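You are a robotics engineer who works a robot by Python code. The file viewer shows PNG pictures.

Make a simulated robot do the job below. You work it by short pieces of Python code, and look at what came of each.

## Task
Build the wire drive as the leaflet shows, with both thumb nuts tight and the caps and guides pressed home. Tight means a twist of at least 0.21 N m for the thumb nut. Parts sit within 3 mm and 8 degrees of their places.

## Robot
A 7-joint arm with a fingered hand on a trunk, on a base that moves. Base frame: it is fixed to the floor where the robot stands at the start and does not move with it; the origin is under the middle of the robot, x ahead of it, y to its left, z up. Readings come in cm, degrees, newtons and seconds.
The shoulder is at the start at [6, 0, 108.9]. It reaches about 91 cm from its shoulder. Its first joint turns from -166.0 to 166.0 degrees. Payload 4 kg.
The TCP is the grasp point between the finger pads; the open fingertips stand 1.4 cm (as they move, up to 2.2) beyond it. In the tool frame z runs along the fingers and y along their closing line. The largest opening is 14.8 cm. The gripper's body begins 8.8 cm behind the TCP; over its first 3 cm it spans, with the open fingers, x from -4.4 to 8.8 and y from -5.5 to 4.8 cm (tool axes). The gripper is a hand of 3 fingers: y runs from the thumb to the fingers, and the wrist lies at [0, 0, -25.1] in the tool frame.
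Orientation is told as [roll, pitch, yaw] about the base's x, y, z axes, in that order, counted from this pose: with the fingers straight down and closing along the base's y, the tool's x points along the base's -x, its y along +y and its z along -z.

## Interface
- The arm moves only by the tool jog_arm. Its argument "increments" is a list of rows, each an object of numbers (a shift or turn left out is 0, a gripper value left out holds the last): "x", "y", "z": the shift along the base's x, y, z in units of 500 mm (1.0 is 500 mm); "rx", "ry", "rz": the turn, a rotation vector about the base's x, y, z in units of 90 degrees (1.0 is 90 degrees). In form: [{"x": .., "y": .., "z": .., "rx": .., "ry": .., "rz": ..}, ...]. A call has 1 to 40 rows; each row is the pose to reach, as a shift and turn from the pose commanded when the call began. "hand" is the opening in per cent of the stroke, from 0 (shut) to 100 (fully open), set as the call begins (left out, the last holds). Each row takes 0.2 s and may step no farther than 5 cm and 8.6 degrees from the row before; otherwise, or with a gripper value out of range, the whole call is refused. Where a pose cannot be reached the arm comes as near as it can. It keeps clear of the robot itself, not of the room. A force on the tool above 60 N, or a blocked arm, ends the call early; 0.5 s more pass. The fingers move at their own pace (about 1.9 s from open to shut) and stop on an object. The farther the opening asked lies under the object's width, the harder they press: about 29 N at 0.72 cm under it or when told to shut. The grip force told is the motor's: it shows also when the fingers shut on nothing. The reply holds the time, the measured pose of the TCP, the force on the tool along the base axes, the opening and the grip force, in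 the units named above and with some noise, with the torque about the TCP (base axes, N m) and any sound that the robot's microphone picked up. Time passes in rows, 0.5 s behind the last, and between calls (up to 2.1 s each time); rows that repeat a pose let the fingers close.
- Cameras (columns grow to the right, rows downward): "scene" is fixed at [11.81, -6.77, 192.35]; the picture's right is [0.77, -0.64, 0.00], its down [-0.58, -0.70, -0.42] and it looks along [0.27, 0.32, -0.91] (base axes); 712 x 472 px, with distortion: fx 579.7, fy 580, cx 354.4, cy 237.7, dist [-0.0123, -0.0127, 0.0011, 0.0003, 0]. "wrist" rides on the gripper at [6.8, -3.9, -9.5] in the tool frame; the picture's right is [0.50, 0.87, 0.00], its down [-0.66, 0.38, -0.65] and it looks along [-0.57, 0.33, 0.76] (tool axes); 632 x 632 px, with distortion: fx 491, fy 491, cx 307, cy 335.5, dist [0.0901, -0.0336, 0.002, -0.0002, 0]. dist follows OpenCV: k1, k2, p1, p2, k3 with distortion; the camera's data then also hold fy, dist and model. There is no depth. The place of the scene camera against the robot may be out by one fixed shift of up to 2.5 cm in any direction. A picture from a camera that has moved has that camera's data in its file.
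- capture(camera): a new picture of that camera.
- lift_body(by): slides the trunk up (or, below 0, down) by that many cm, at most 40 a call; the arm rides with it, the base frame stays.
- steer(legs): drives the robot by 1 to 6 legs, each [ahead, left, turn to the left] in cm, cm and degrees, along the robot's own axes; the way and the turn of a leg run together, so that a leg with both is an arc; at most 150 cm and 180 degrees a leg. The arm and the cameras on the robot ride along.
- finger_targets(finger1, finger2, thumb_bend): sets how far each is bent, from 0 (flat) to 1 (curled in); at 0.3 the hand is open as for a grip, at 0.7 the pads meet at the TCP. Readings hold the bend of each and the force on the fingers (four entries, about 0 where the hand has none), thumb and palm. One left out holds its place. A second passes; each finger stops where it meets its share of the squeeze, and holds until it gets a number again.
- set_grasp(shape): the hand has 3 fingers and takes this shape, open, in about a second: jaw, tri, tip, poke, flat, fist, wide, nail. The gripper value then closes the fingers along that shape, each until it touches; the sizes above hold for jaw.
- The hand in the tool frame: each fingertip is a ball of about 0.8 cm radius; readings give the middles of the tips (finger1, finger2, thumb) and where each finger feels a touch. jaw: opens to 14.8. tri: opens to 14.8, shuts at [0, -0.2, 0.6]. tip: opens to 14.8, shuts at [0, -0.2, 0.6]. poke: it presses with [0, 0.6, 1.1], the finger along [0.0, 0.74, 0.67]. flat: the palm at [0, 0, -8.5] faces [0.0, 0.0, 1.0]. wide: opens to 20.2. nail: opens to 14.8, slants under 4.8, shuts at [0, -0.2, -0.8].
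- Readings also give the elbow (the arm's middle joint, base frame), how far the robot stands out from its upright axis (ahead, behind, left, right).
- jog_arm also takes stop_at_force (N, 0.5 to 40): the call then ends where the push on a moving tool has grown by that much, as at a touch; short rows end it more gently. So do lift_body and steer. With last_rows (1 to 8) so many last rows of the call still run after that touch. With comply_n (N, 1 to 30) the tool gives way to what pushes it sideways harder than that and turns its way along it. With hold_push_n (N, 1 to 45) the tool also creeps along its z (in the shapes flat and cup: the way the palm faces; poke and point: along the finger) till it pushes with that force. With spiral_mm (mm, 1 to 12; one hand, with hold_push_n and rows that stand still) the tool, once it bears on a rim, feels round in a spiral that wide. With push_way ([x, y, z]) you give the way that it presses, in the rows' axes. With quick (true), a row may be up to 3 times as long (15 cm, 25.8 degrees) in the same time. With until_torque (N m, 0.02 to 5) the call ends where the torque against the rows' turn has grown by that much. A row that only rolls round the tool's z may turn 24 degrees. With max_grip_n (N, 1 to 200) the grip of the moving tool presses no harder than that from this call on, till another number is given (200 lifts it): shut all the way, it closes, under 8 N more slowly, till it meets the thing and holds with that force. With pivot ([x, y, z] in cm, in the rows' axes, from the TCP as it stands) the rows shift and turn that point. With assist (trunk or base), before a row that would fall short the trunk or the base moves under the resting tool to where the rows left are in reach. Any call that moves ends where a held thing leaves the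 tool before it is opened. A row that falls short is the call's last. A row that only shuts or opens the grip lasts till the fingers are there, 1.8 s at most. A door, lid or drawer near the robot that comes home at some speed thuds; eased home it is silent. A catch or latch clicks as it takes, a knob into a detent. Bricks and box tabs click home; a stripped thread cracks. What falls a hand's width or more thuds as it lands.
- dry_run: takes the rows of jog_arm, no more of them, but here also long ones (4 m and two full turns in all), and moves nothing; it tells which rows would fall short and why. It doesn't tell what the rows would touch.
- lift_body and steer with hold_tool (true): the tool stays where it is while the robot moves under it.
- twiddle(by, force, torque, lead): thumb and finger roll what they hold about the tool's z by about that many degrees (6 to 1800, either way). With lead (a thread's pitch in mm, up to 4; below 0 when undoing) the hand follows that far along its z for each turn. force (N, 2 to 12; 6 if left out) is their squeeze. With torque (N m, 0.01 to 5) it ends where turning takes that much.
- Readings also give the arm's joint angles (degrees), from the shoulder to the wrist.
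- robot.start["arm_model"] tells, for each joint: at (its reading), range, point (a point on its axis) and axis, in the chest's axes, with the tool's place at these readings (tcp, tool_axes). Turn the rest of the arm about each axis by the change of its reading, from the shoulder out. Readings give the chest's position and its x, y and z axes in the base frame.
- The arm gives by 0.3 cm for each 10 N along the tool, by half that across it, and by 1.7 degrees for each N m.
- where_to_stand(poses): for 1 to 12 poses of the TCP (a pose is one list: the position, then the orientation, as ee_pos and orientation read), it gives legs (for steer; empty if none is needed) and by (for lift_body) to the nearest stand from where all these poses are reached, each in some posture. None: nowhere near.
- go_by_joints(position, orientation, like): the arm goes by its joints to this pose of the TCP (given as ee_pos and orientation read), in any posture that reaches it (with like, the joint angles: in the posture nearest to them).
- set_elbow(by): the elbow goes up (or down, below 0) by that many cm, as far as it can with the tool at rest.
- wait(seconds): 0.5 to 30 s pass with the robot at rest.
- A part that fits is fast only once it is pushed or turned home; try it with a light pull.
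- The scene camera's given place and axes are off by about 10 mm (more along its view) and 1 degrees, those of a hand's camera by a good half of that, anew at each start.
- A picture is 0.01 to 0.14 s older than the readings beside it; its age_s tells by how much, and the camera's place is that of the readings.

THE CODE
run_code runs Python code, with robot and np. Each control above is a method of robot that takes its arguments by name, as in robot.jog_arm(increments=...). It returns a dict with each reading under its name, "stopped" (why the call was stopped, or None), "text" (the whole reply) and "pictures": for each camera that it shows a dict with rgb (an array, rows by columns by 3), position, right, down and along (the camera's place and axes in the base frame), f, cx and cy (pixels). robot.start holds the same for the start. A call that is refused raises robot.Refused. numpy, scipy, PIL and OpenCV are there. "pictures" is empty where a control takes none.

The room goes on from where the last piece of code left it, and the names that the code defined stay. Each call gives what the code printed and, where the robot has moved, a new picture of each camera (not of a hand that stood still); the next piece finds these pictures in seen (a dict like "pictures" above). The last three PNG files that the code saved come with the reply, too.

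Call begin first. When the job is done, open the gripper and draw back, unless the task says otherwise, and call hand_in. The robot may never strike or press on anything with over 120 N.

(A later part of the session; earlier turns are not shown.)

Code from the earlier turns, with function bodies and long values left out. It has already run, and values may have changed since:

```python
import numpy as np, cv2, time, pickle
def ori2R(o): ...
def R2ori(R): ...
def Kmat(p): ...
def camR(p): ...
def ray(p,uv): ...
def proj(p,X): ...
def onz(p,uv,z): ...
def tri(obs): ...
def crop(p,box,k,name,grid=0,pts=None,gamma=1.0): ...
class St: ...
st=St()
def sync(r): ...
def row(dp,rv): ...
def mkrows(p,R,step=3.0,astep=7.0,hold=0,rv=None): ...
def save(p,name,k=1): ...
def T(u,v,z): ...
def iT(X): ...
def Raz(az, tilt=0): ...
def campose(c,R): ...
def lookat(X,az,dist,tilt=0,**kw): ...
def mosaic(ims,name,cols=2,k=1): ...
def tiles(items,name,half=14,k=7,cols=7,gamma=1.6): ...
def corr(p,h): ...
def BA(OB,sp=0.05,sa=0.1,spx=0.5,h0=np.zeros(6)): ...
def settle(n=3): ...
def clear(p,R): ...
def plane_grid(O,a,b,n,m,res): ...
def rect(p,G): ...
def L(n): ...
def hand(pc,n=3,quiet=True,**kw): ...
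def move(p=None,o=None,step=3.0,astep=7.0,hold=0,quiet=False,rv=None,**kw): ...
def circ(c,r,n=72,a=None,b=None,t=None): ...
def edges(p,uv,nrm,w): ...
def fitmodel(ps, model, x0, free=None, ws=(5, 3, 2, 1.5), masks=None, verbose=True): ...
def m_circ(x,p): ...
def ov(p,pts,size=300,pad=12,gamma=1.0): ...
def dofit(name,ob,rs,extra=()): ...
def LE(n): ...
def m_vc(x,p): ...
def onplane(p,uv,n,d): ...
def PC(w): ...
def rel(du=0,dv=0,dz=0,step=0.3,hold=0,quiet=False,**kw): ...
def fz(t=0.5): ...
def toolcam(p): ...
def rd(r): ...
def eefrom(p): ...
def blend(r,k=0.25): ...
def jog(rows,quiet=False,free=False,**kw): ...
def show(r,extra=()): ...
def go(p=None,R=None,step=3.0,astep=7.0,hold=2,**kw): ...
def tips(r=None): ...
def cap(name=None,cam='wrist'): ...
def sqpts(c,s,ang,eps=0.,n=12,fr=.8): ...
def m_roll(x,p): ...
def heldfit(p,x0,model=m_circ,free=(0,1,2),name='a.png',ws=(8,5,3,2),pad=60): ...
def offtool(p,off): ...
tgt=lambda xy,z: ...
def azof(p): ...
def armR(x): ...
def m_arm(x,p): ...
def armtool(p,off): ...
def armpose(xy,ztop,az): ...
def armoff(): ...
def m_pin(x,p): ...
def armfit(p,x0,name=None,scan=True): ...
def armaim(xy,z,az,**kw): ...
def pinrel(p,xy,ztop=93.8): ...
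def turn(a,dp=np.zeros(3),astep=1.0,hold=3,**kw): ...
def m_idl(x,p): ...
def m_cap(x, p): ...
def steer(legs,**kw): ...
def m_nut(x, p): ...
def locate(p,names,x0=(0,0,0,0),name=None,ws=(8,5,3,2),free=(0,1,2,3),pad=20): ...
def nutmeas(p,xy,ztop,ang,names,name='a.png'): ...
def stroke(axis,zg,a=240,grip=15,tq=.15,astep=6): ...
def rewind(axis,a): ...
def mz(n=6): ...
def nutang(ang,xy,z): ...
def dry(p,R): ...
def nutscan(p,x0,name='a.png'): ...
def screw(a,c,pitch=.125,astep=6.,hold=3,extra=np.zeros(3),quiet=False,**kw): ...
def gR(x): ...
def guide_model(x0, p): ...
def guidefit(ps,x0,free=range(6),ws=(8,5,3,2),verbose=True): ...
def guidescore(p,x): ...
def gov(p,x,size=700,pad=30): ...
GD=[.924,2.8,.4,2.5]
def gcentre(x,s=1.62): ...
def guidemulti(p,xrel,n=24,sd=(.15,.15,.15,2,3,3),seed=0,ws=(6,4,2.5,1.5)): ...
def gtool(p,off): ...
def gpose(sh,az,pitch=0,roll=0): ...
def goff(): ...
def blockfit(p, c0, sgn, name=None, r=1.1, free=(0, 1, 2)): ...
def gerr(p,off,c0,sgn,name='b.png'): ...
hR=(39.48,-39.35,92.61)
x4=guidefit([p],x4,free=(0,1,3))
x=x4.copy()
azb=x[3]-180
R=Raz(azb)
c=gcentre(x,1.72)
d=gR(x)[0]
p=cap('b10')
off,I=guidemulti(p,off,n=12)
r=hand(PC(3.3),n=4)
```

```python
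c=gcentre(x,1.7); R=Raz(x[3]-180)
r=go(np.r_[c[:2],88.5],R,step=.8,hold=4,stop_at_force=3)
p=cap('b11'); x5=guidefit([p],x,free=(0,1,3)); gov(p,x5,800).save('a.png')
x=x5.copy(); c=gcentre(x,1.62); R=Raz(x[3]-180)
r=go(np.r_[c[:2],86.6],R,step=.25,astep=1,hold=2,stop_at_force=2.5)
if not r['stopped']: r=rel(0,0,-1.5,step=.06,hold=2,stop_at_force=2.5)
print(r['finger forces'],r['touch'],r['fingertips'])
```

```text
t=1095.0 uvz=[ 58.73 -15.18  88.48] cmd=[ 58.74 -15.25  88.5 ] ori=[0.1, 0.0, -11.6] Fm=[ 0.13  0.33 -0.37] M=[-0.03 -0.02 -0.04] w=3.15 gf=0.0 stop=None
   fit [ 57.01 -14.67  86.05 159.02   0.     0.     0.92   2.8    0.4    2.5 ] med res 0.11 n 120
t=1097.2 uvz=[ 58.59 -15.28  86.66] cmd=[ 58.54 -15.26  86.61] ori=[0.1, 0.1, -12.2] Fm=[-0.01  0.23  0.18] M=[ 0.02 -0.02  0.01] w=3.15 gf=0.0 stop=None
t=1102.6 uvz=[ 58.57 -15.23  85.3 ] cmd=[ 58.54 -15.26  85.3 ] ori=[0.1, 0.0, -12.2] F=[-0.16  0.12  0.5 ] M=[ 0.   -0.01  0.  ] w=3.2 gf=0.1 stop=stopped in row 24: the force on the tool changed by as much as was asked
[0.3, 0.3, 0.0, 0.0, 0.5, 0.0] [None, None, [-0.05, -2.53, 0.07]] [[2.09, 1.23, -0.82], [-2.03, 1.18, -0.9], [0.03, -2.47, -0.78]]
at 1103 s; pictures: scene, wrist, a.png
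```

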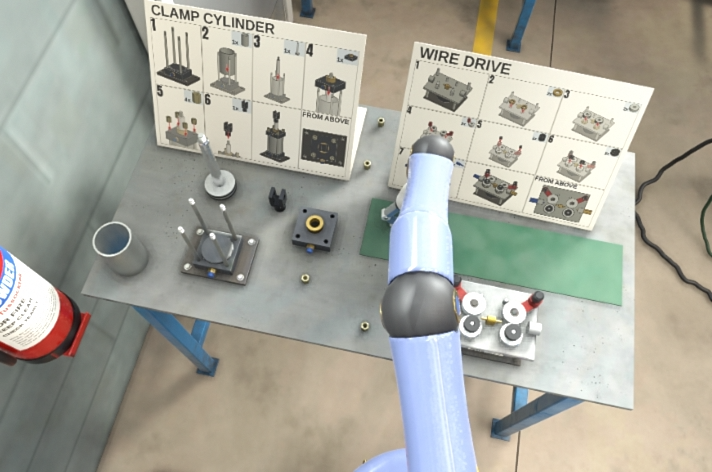

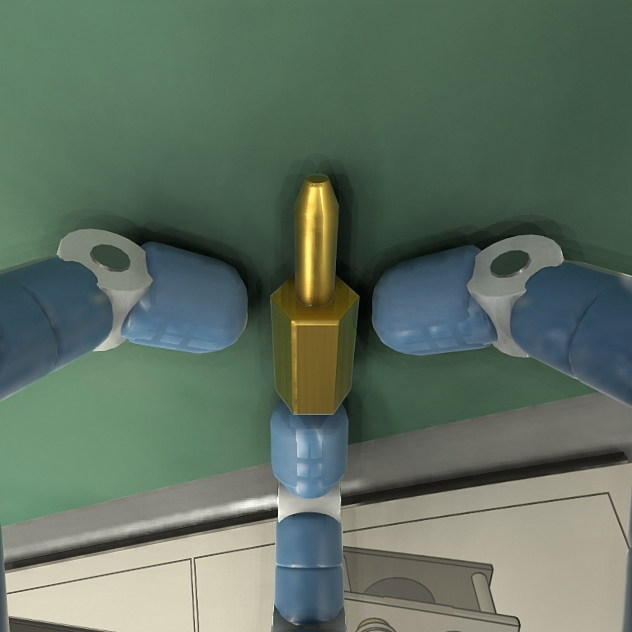

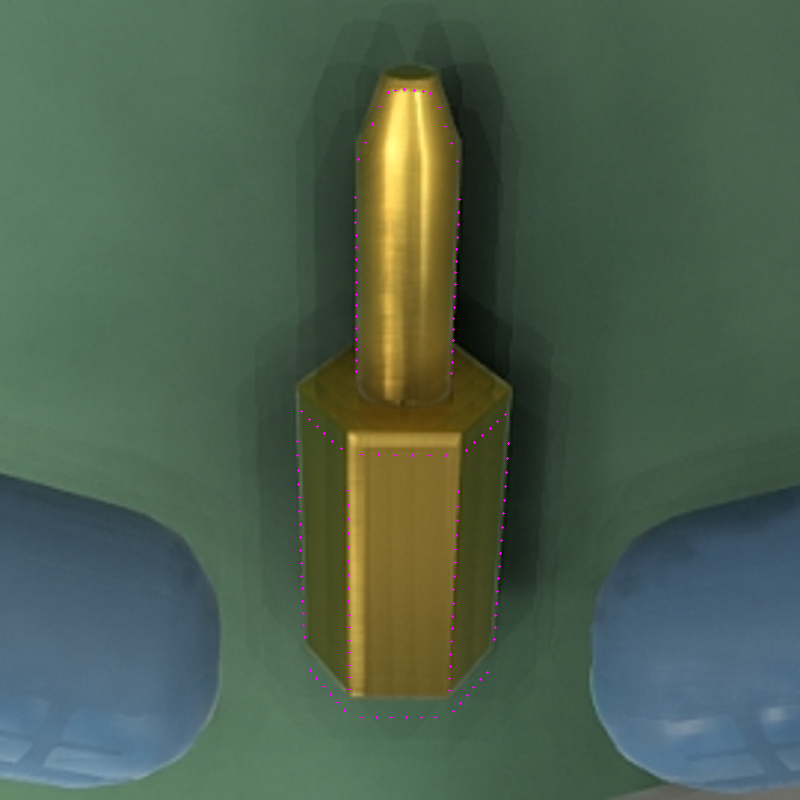

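```python
d=gR(x)[0]
p=cap('b12'); off,I=guidemulti(p,[*iT(d*1.85)[:2],.75,x[3],0,0,*GD],n=16); I.save('a.png')
dd,ll,_=[iT(v) for v in gR(off)]
al,la=off[:2]@dd[:2],off[:2]@ll[:2]; print(al,la)
sh_=dd*(al-1.62)+ll*la
rel(0,0,.25,step=.1,hold=1,quiet=True); rel(sh_[0],sh_[1],0,step=.1,hold=2,quiet=True)
r=rel(0,0,-.5,step=.05,hold=2,stop_at_force=2.5)
r=hand(PC(3.0),n=5,hold_push_n=3,quiet=False)
r=hand(0,n=12,max_grip_n=6,hold_push_n=3,quiet=False); print(r['finger forces'],r['touch'],r['fingertips'])
p=cap('b13'); off,I=guidemulti(p,[*iT(d*1.85)[:2],.75,x[3],0,0,*GD],n=16); I.save('b.png')
```

```text
133 [-1.61  0.66  0.77] [159.05  -0.22  -0.35]
    133 [-1.61  0.66  0.77] [159.05  -0.22  -0.36]
    133 [-1.61  0.66  0.77] [159.05  -0.22  -0.35]
1.74131253456023 -0.040547810950771056
t=1106.1 uvz=[ 58.51 -15.2   85.22] cmd=[ 58.44 -15.18  85.22] ori=[0.1, 0.0, -12.2] F=[-0.06 -0.08  1.2 ] M=[ 0.03 -0.01  0.01] w=3.2 gf=0.0 stop=stopped in row 7: the force on the tool changed by as much as was asked
t=1107.5 uvz=[ 58.51 -15.2   85.2 ] cmd=[ 58.44 -15.18  85.11] ori=[0.1, 0.0, -12.2] Fm=[-0.24 -0.13  2.27] M=[-0.01 -0.02  0.01] w=3.05 gf=0.1 stop=None
t=1110.2 uvz=[ 58.35 -15.18  85.22] cmd=[ 58.44 -15.18  85.13] ori=[0.0, 0.0, -12.1] Fm=[-0.13 -0.27  2.97] M=[-0.07  0.03  0.03] w=2.03 gf=6.1 stop=None
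[4.3, 4.7, 0.0, 0.0, 6.4, 0.0] [[1.2, 0.43, -0.79], [-1.02, 0.63, -0.83], [0.2, -1.49, -0.63]] [[1.49, 0.75, -0.91], [-1.49, 0.74, -0.86], [0.07, -1.72, -0.92]]
    120 [-1.69  0.54  0.9 ] [159.64  -1.34  -0.99]
    119 [-1.69  0.54  0.9 ] [159.66  -1.33  -1.03]
    117 [-1.68  0.53  0.89] [159.7   -1.28  -1.16]
at 1110 s; pictures: scene, wrist, a.png, b.png
```

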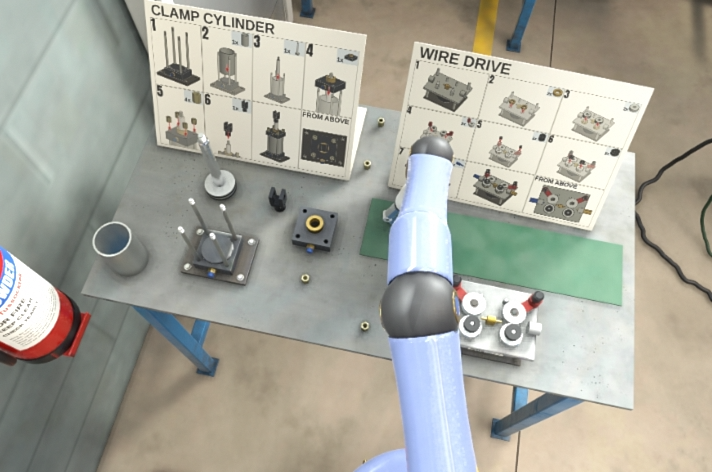

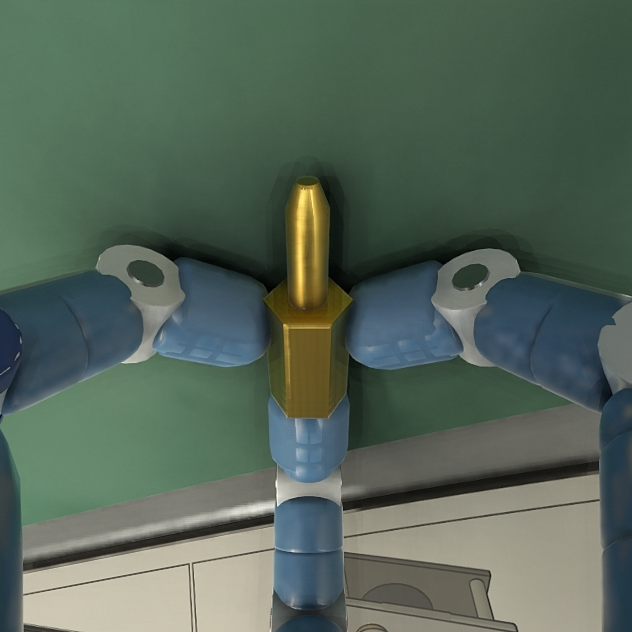

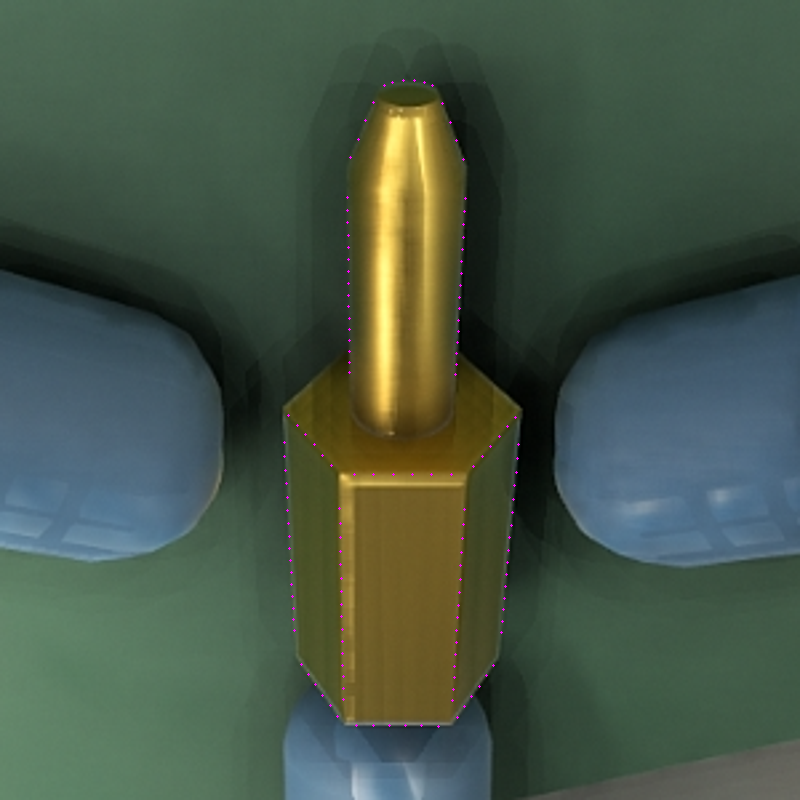

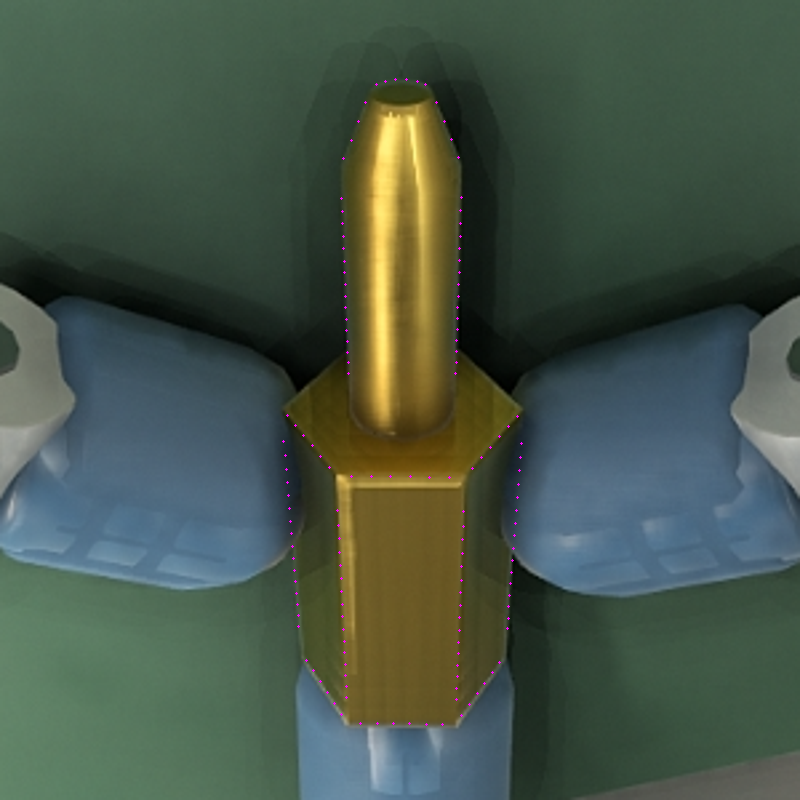

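```python
r=rel(0,0,.8,step=.08,hold=4); print(r['finger forces'],r['touch'],r['fingertips'])
p=cap('b14'); off,I=guidemulti(p,off,n=12); I.save('b.png')
r=robot.wait(seconds=6); print(r['finger forces'],r['touch'],r['fingertips'],r['mean force'])
p=cap('b15'); off,I=guidemulti(p,off,n=12); I.save('c.png')
```

```text
t=1113.1 uvz=[ 58.59 -15.17  85.9 ] cmd=[ 58.44 -15.18  85.93] ori=[0.0, 0.0, -12.5] Fm=[-0.29  0.2  -0.83] M=[-0.03  0.01 -0.05] w=2.0 gf=4.5 stop=None
[3.0, 2.5, 0.0, 0.0, 3.6, 0.0] [[1.17, 0.29, -0.83], [-0.85, 0.57, -0.76], [0.29, -1.28, -0.87]] [[1.54, 0.8, -0.84], [-1.49, 0.74, -0.86], [0.02, -1.8, -0.85]]
    121 [-1.64  0.53  0.76] [159.72  -0.04  -0.81]
    121 [-1.64  0.53  0.76] [159.7   -0.06  -0.79]
    121 [-1.64  0.53  0.76] [159.71  -0.04  -0.81]
[3.2, 2.5, 0.1, 0.1, 3.8, 0.0] [[1.22, 0.31, -0.99], [-0.87, 0.6, -0.86], [0.33, -1.27, -0.79]] [[1.55, 0.75, -0.9], [-1.49, 0.74, -0.86], [0.02, -1.8, -0.85]] [-0.06, -0.05, -0.6]
    119 [-1.66  0.53  0.76] [159.92   0.75  -2.28]
    119 [-1.66  0.53  0.76] [159.92   0.76  -2.28]
    118 [-1.66  0.53  0.76] [159.92   0.75  -2.28]
at 1119 s; pictures: scene, wrist, b.png, c.png
```

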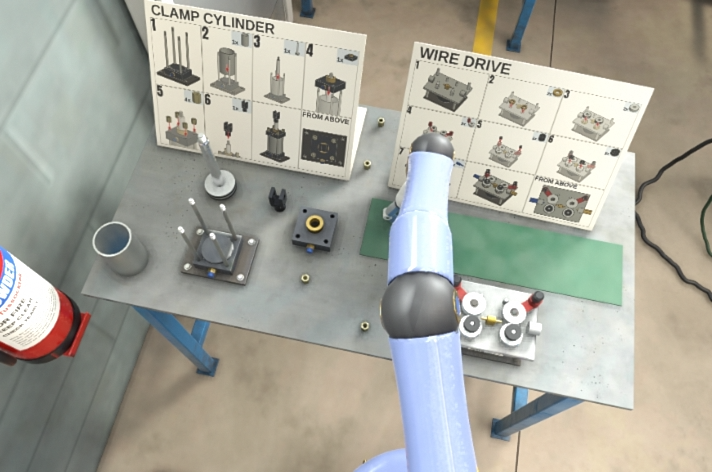

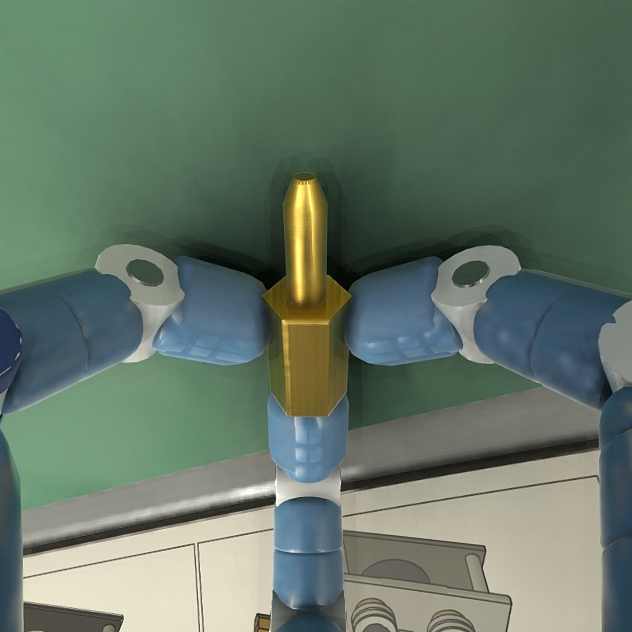

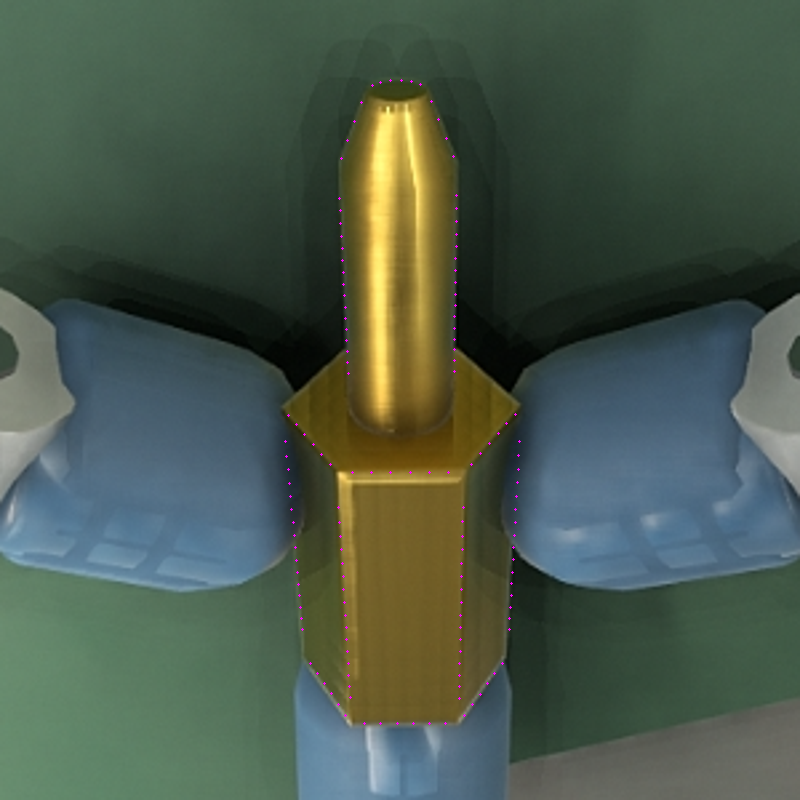

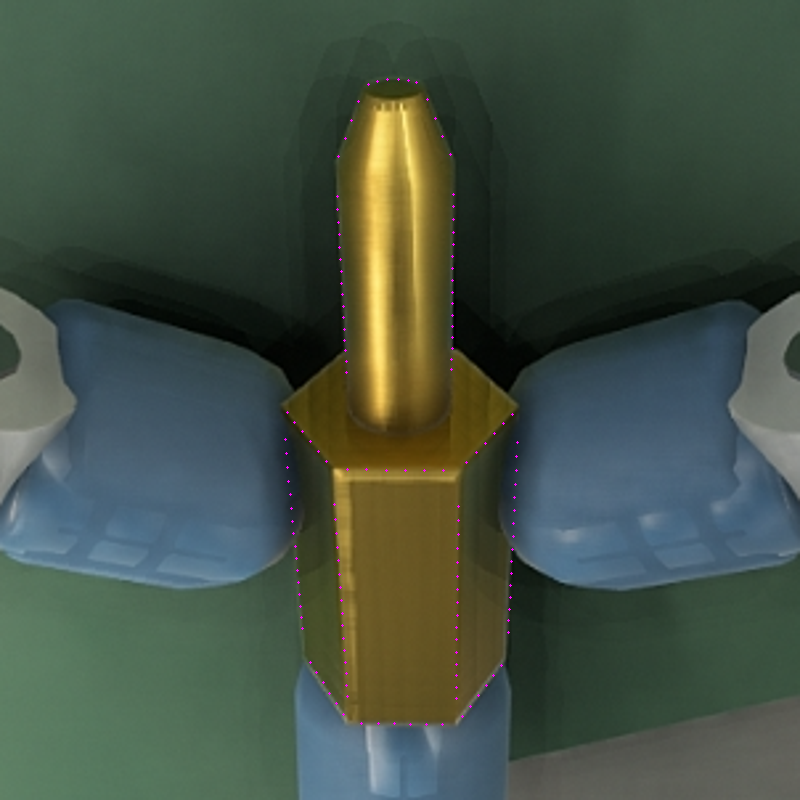

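```python
for i in range(2):
    r=robot.wait(seconds=5); print(r['time'],r['finger forces'],r['touch'],r['fingertips'],r['mean force'],r['grip_width'])
    p=cap('b16'); off,I=guidemulti(p,off,n=12); I.save('bc'[i]+'.png')
```

```text
1124.1 [3.3, 2.1, 0.0, 0.0, 3.7, 0.0] [[1.18, 0.27, -0.9], [-0.89, 0.49, -0.87], [0.26, -1.28, -0.77]] [[1.55, 0.75, -0.9], [-1.49, 0.74, -0.86], [0.02, -1.8, -0.85]] [-0.06, 0.04, -0.55] 2.02
    115 [-1.65  0.53  0.77] [159.72   0.04  -2.37]
    113 [-1.66  0.53  0.78] [159.71   0.    -2.36]
    113 [-1.66  0.53  0.78] [159.71  -0.    -2.36]
1129.1 [4.2, 2.9, 0.0, 0.1, 5.1, 0.0] [[1.2, 0.32, -0.98], [-0.89, 0.45, -0.91], [0.36, -1.32, -0.94]] [[1.55, 0.75, -0.9], [-1.5, 0.74, -0.87], [-0.02, -1.82, -0.97]] [-0.06, 0.06, -0.56] 2.02
    119 [-1.67  0.53  0.85] [159.62  -1.59  -1.93]
    118 [-1.67  0.53  0.85] [159.62  -1.7   -1.95]
    113 [-1.71  0.54  0.89] [159.5   -1.67  -1.71]
at 1129 s; pictures: scene, wrist, b.png, c.png
```

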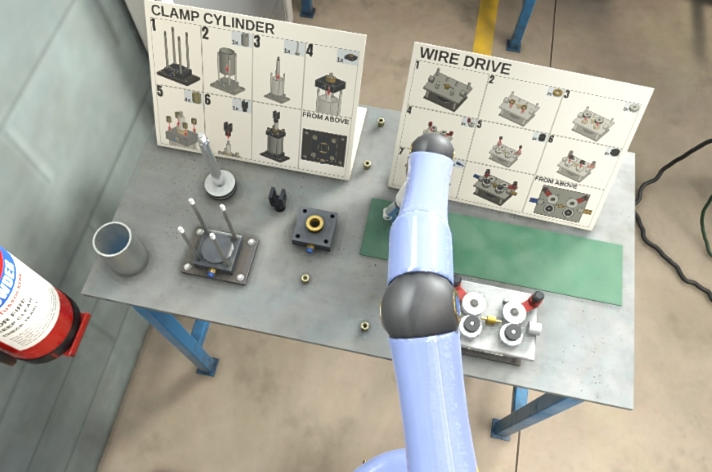

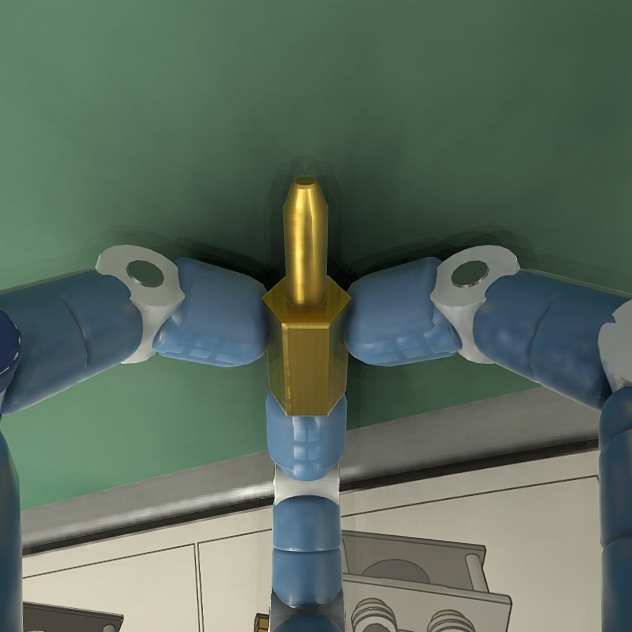

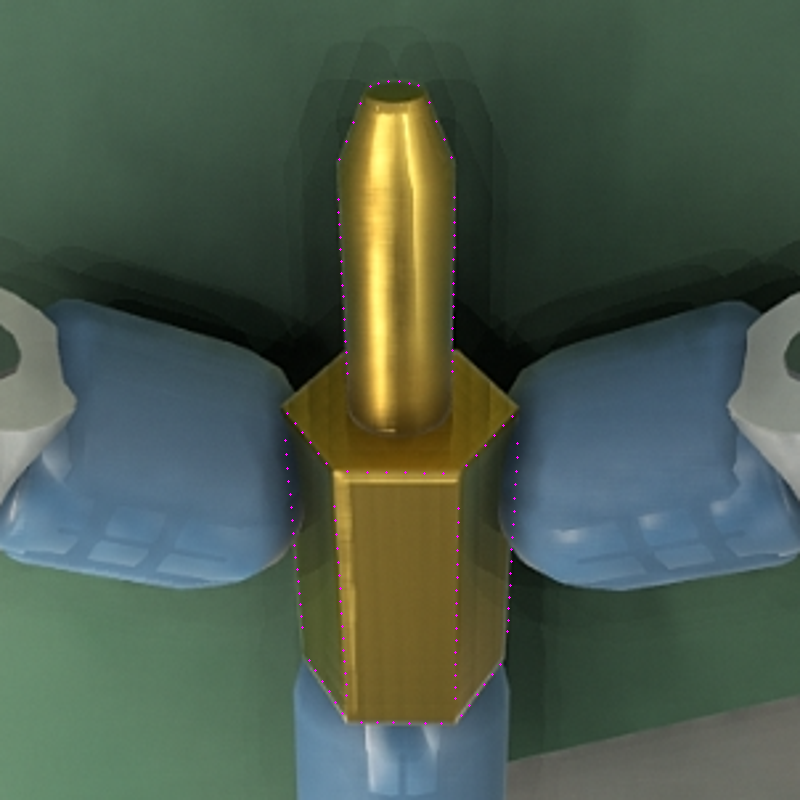

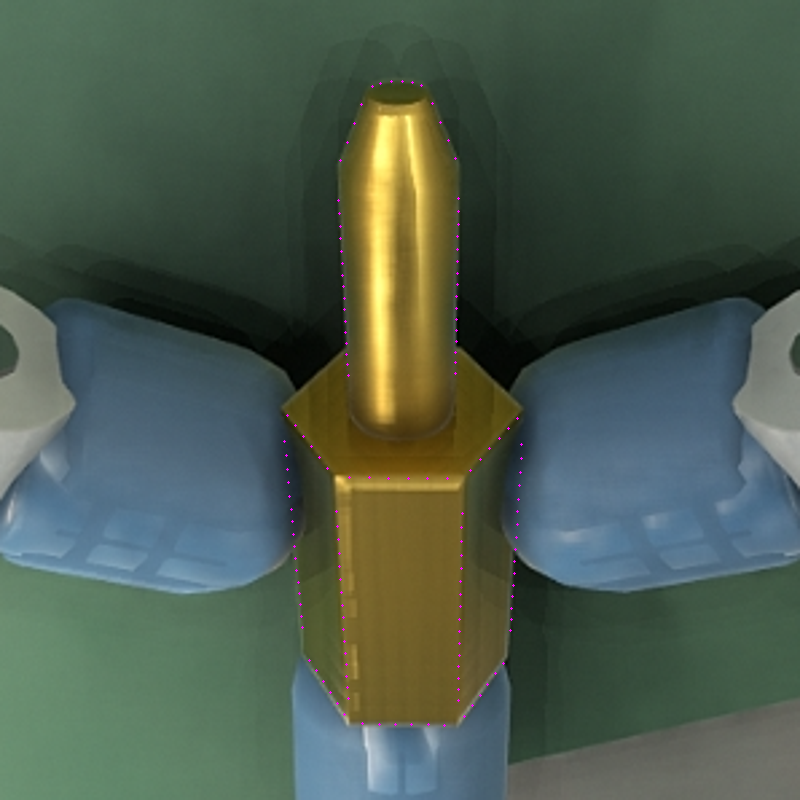

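```python
off[2]=.8; off[4]=-.7; off[5]=-2.1
Rg,cg=gtool(p,off)
r=go(T(55.5,-16,87.5),st.R,step=.4,hold=1)
P_,R_=gpose([55.5,-22,88.3],89.76); print(iT(P_),R2ori(R_))
r=go(P_,R_,step=.6,astep=1.6,hold=2)
print(r['finger forces'],r['grip_width'])
p=cap('b17'); off,I=guidemulti(p,goff(),n=12); I.save('a.png')
```

```text
t=1131.2 uvz=[ 55.56 -15.96  87.4 ] cmd=[ 55.52 -15.99  87.47] ori=[0.1, 0.0, -12.5] F=[-0.61 -0.28 -0.8 ] M=[-0.   -0.04 -0.02] w=2.02 gf=6.2 stop=None
[ 55.55 -23.76  87.52] [ -1.4   -1.64 -82.47]
Traceback (most recent call last):
  File "code123", line 5, in <module>
    r=go(P_,R_,step=.6,astep=1.6,hold=2)
  File "code15", line 8, in move
    assert len(rows)<=40,len(rows)
           ^^^^^^^^^^^^^
AssertionError: 46
at 1131 s; pictures: scene, wrist
```

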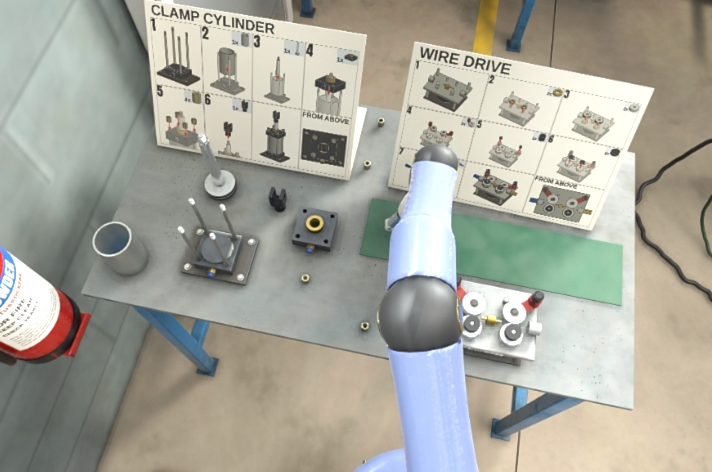

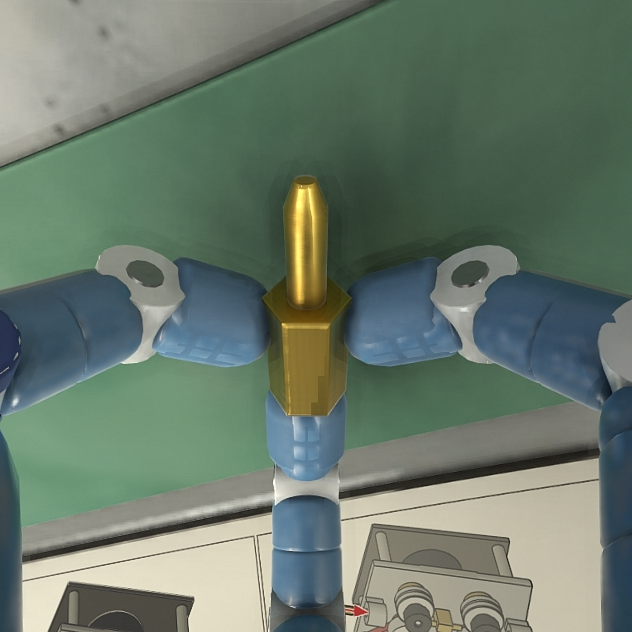

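```python
r=go(T(56,-16,87.5),R_,step=.6,astep=1.9,hold=2)
print(r['finger forces'],r['grip_width'])
p=cap('b17'); off,I=guidemulti(p,goff(),n=12); I.save('a.png')
rows=mkrows(T(56,-48,88),R_,4,7)+[]
print(robot.dry_run(increments=rows+[row(T(39.5,-47,91.8)-st.p,np.zeros(3)),row(T(39.5,-41,91.8)-st.p,np.zeros(3))])['text'][:600])
```

```text
t=1139.1 uvz=[ 55.97 -16.06  87.37] cmd=[ 55.99 -16.01  87.47] ori=[-1.5, -1.8, -82.5] Fm=[ 0.19  0.46 -0.46] M=[-0.01 -0.01  0.03] w=2.04 gf=5.8 stop=None
[5.2, 2.8, 0.0, 0.0, 5.4, 0.0] 2.04
    109 [-0.06  1.81  0.83] [89.54  0.21  0.2 ]
    108 [-0.06  1.81  0.83] [89.58  0.21  0.09]
    94 [-0.07  1.55  0.61] [89.27  0.65  2.19]
every row is in reach
fingertips at the last pose, as now bent (base frame): [[57.1, -5.8, 92.6], [57.5, -8.8, 92.7], [54.7, -7.6, 92.8]]
at 1139 s; pictures: scene, wrist, a.png
```

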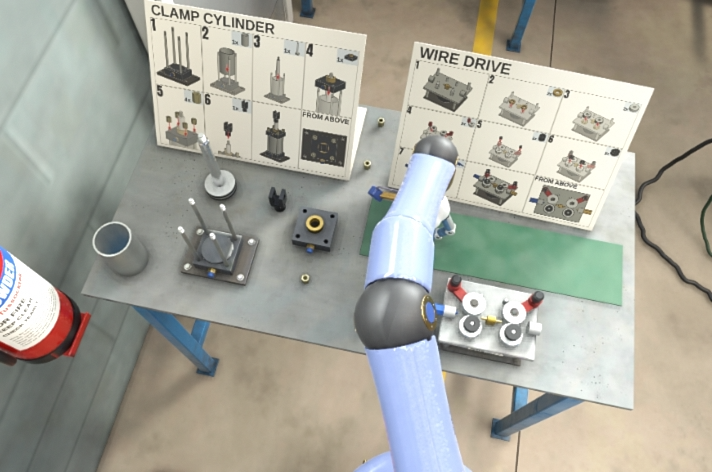

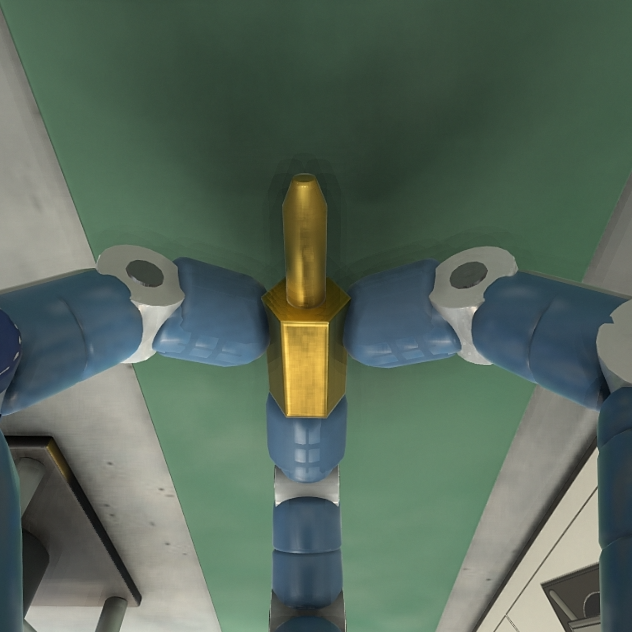

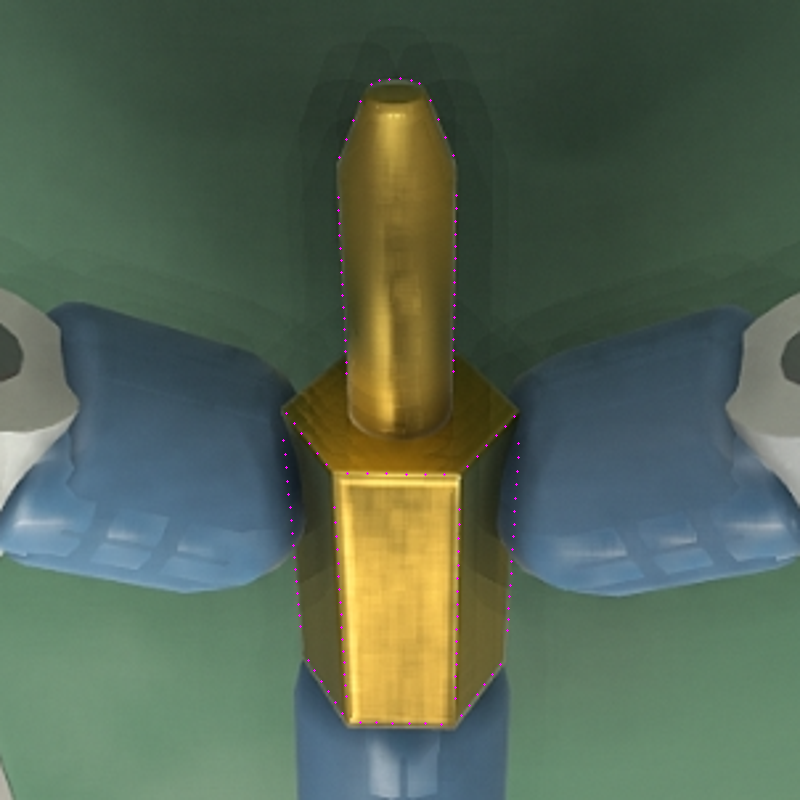

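```python
r=go(T(56,-32,87.6),st.R,step=.5,hold=0,stop_at_force=4)
if not r['stopped']: r=go(T(56,-48.5,87.6),st.R,step=.5,hold=0,stop_at_force=4)
if not r['stopped']: r=go(T(50,-49,91.8),st.R,step=.5,hold=0,stop_at_force=4)
if not r['stopped']: r=go(T(39.5,-48,91.8),st.R,step=.5,hold=3,stop_at_force=4)
print(r['finger forces'],r['grip_width'])
p=cap('b18'); off,I=guidemulti(p,goff(),n=12); I.save('a.png')
```

```text
t=1146.0 uvz=[ 55.91 -31.94  87.52] cmd=[ 55.98 -31.98  87.58] ori=[-1.5, -1.7, -82.6] F=[ 0.75  0.3  -0.3 ] M=[-0.02  0.02 -0.02] w=2.01 gf=5.9 stop=None
t=1153.2 uvz=[ 56.01 -48.55  87.59] cmd=[ 56.   -48.51  87.6 ] ori=[-1.7, -1.7, -82.5] F=[-0.89  0.33 -0.4 ] M=[ 0.01  0.   -0.03] w=2.03 gf=5.8 stop=None
t=1156.6 uvz=[ 49.95 -49.06  91.89] cmd=[ 49.99 -49.02  91.82] ori=[-1.5, -1.6, -82.5] F=[ 0.08 -0.06  0.6 ] M=[-0.    0.01 -0.01] w=2.02 gf=6.2 stop=None
t=1161.8 uvz=[ 39.52 -48.05  91.88] cmd=[ 39.5  -48.01  91.82] ori=[-1.5, -1.7, -82.6] Fm=[-0.01 -0.16 -0.33] M=[-0.02 -0.03  0.04] w=2.02 gf=6.0 stop=None
[4.9, 2.0, 0.1, 0.0, 5.0, 0.0] 2.02
    119 [-0.06  1.77  0.76] [89.59  0.28  1.04]
    119 [-0.06  1.77  0.76] [89.59  0.27  1.04]
    119 [-0.06  1.77  0.76] [89.59  0.27  1.03]
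at 1162 s; pictures: scene, wrist, a.png
```

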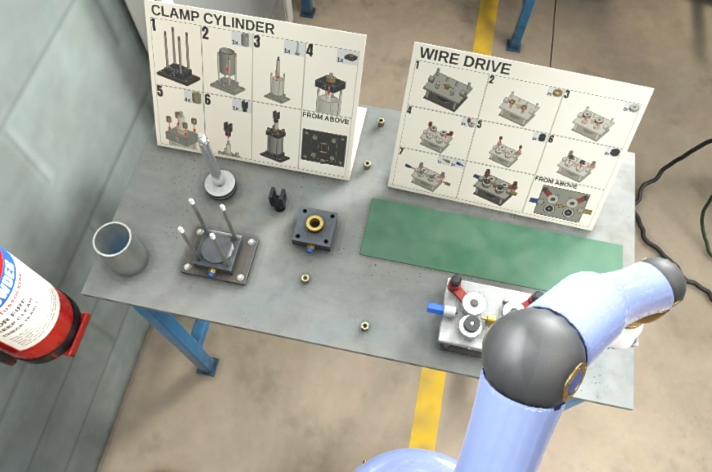

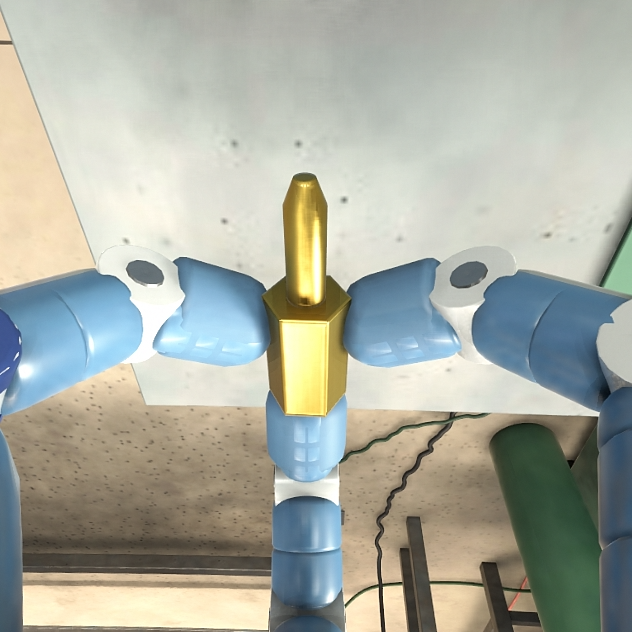

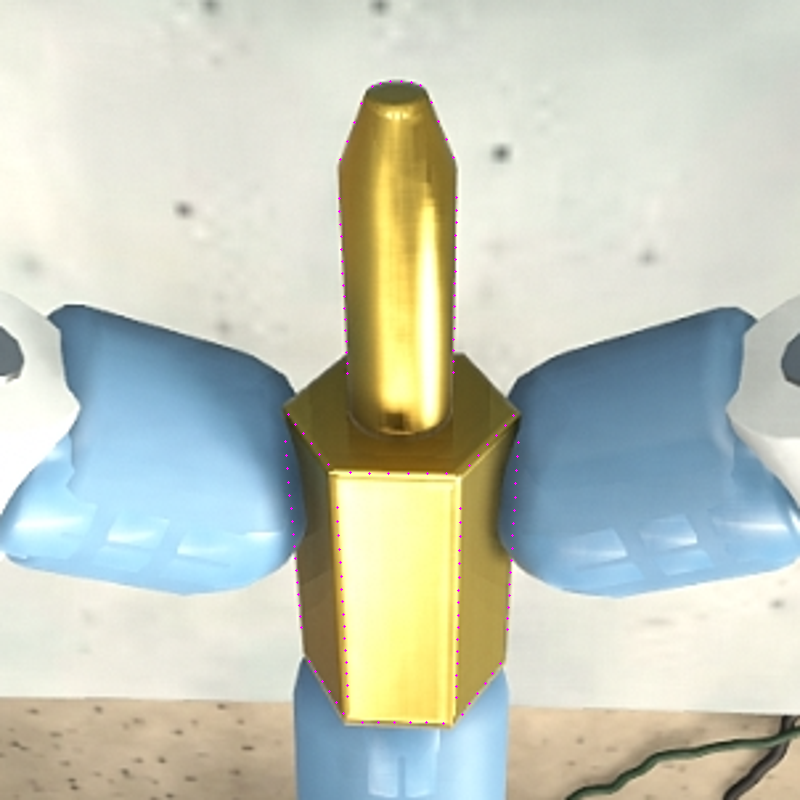

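```python
tgt=np.array(hR)-np.array([0,2.5+.75,0])-off[:3]; print(tgt)
r=go(T(*tgt),st.R,step=.2,hold=4,stop_at_force=3)
p=cap('b19'); off,I=guidemulti(p,off,n=12); I.save('a.png'); err=gerr(p,off,hR,-1)
```

```text
[ 39.54 -44.37  91.85]
t=1166.6 uvz=[ 39.54 -44.36  91.61] cmd=[ 39.54 -44.37  91.79] ori=[-1.5, -1.7, -82.6] Fm=[ 0.07 -0.28 -0.51] M=[0.   0.   0.01] w=2.02 gf=5.3 stop=None
    119 [-0.05  1.77  0.76] [89.43  0.29  0.95]
    119 [-0.05  1.77  0.76] [89.43  0.29  0.96]
    119 [-0.05  1.77  0.76] [89.43  0.28  0.94]
   fit [ 39.51 -39.45  92.58] med res 0.08 n 72
hole rel [-0.05  5.05  0.8 ] tip rel [-0.03  4.27  0.75] hole-tip [-0.02  0.78  0.05] | by cmd: hole-tip [-0.03  0.75  0.07]
at 1167 s; pictures: scene, wrist, a.png, b.png
```

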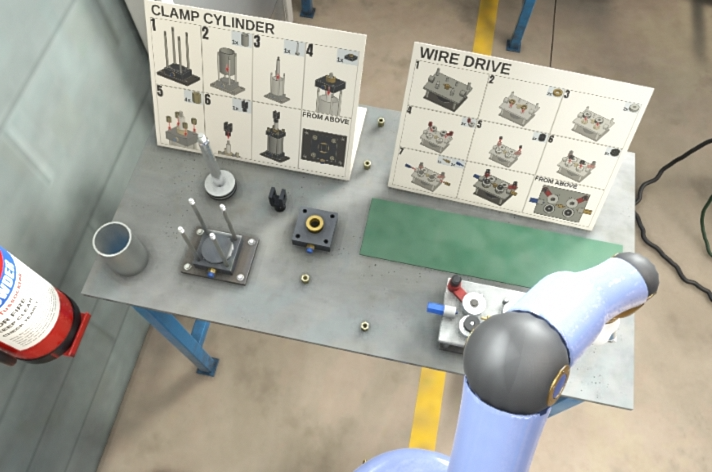

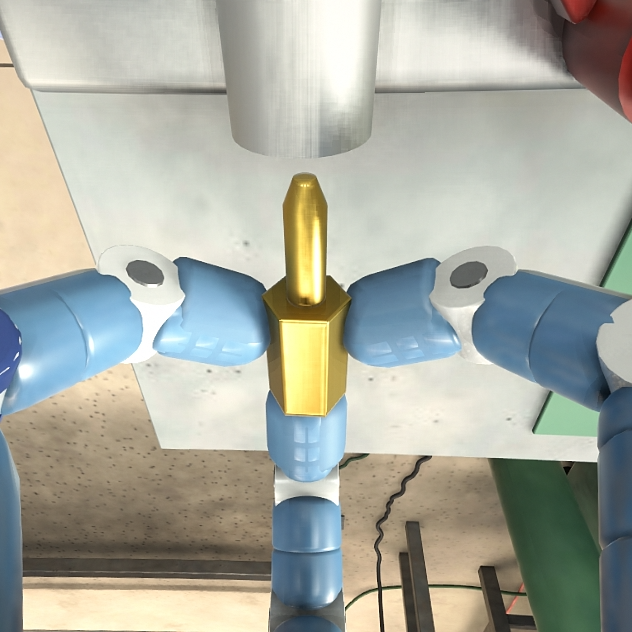

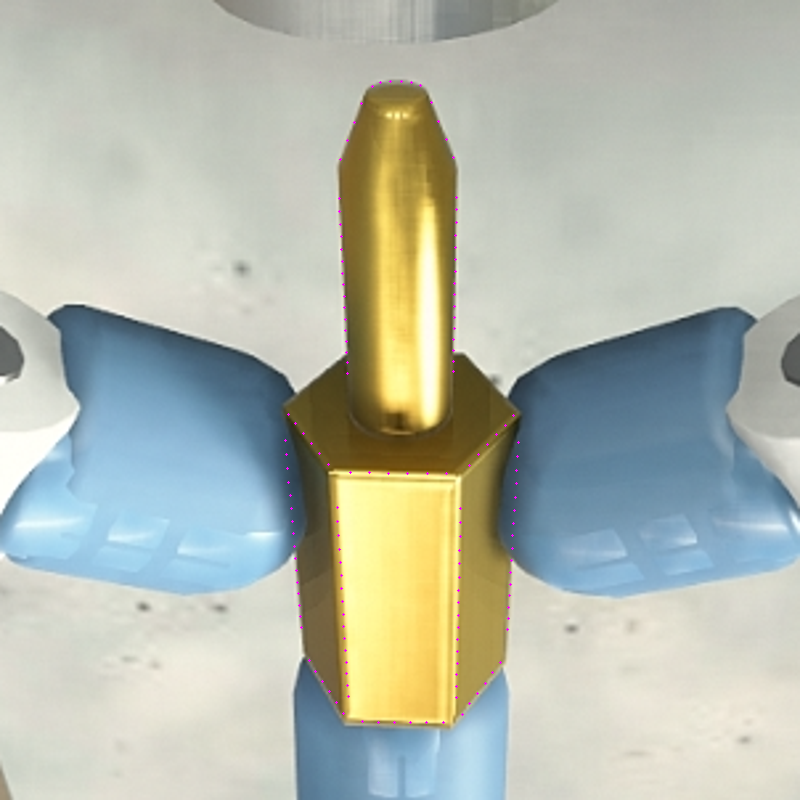

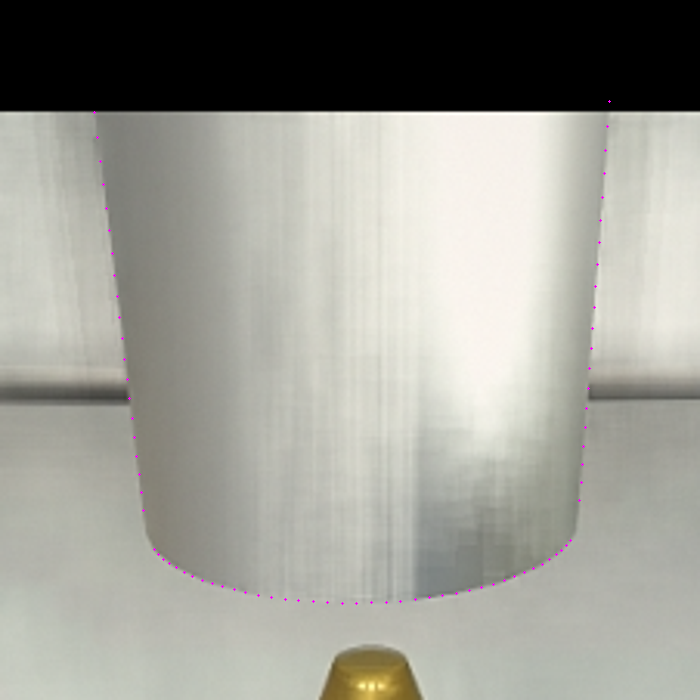

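```python
r=rel(-.02,1.85,.06,step=.06,hold=4,stop_at_force=2.5)
print(r['finger forces'],r['touch'])
p=cap('b20'); off,I=guidemulti(p,off,n=6); crop(p,(200,0,632,432),2.2,'a.png')
```

```text
t=1173.8 uvz=[ 39.46 -42.58  91.93] cmd=[ 39.52 -42.52  91.85] ori=[-1.5, -1.7, -82.6] Fm=[ 0.02  0.14 -0.42] M=[-0.02  0.05 -0.01] w=2.02 gf=6.1 stop=None
[5.0, 1.9, 0.0, 0.0, 4.7, 0.1] [[1.18, 0.34, -1.03], [-0.87, 0.39, -0.81], [0.34, -1.31, -0.75]]
    85 [-0.06  1.74  0.7 ] [89.4   1.2   0.78]
    85 [-0.06  1.74  0.71] [89.39  1.15  0.77]
    85 [-0.06  1.73  0.69] [89.43  1.18  0.71]
at 1174 s; pictures: scene, wrist, a.png
```

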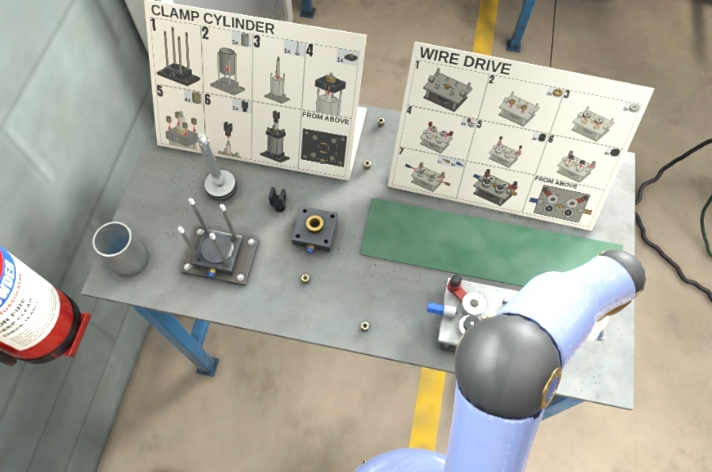

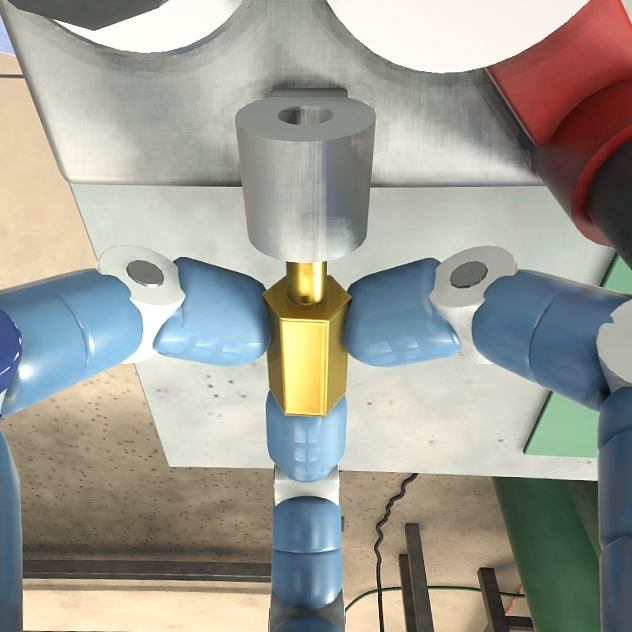

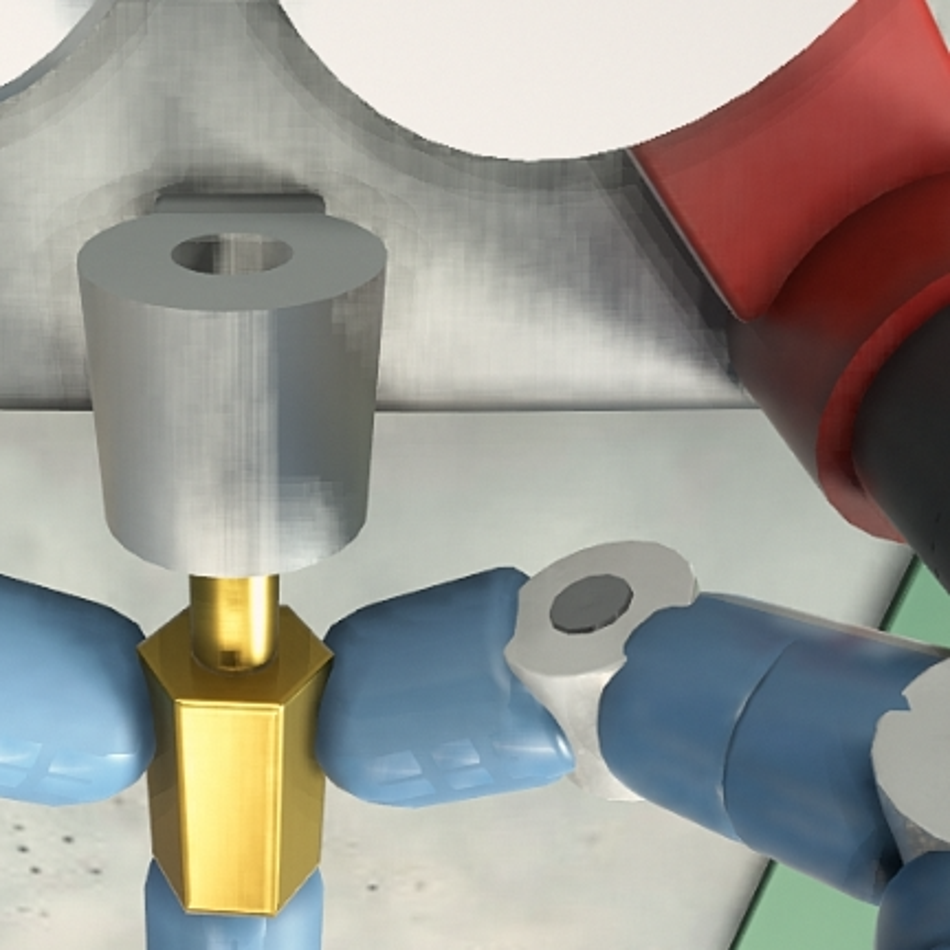

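```python
r=rel(0,.7,0,step=.05,hold=3,stop_at_force=2.5)
print(r['finger forces'],r['touch'])
p=cap('b21'); crop(p,(200,0,632,432),2.2,'a.png')
```

```text
t=1175.6 uvz=[ 39.47 -42.42  91.95] cmd=[ 39.52 -42.42  91.85] ori=[-1.5, -1.7, -82.7] F=[ 0.28 -1.25  0.5 ] M=[ 0.05 -0.07 -0.08] w=2.03 gf=5.7 stop=stopped in row 7: the force on the tool changed by as much as was asked
[6.7, 2.3, 0.0, 0.1, 4.7, 0.0] [[1.18, 0.32, -0.94], [-0.94, 0.41, -0.87], [0.36, -1.26, -0.77]]
at 1176 s; pictures: scene, wrist, a.png
```

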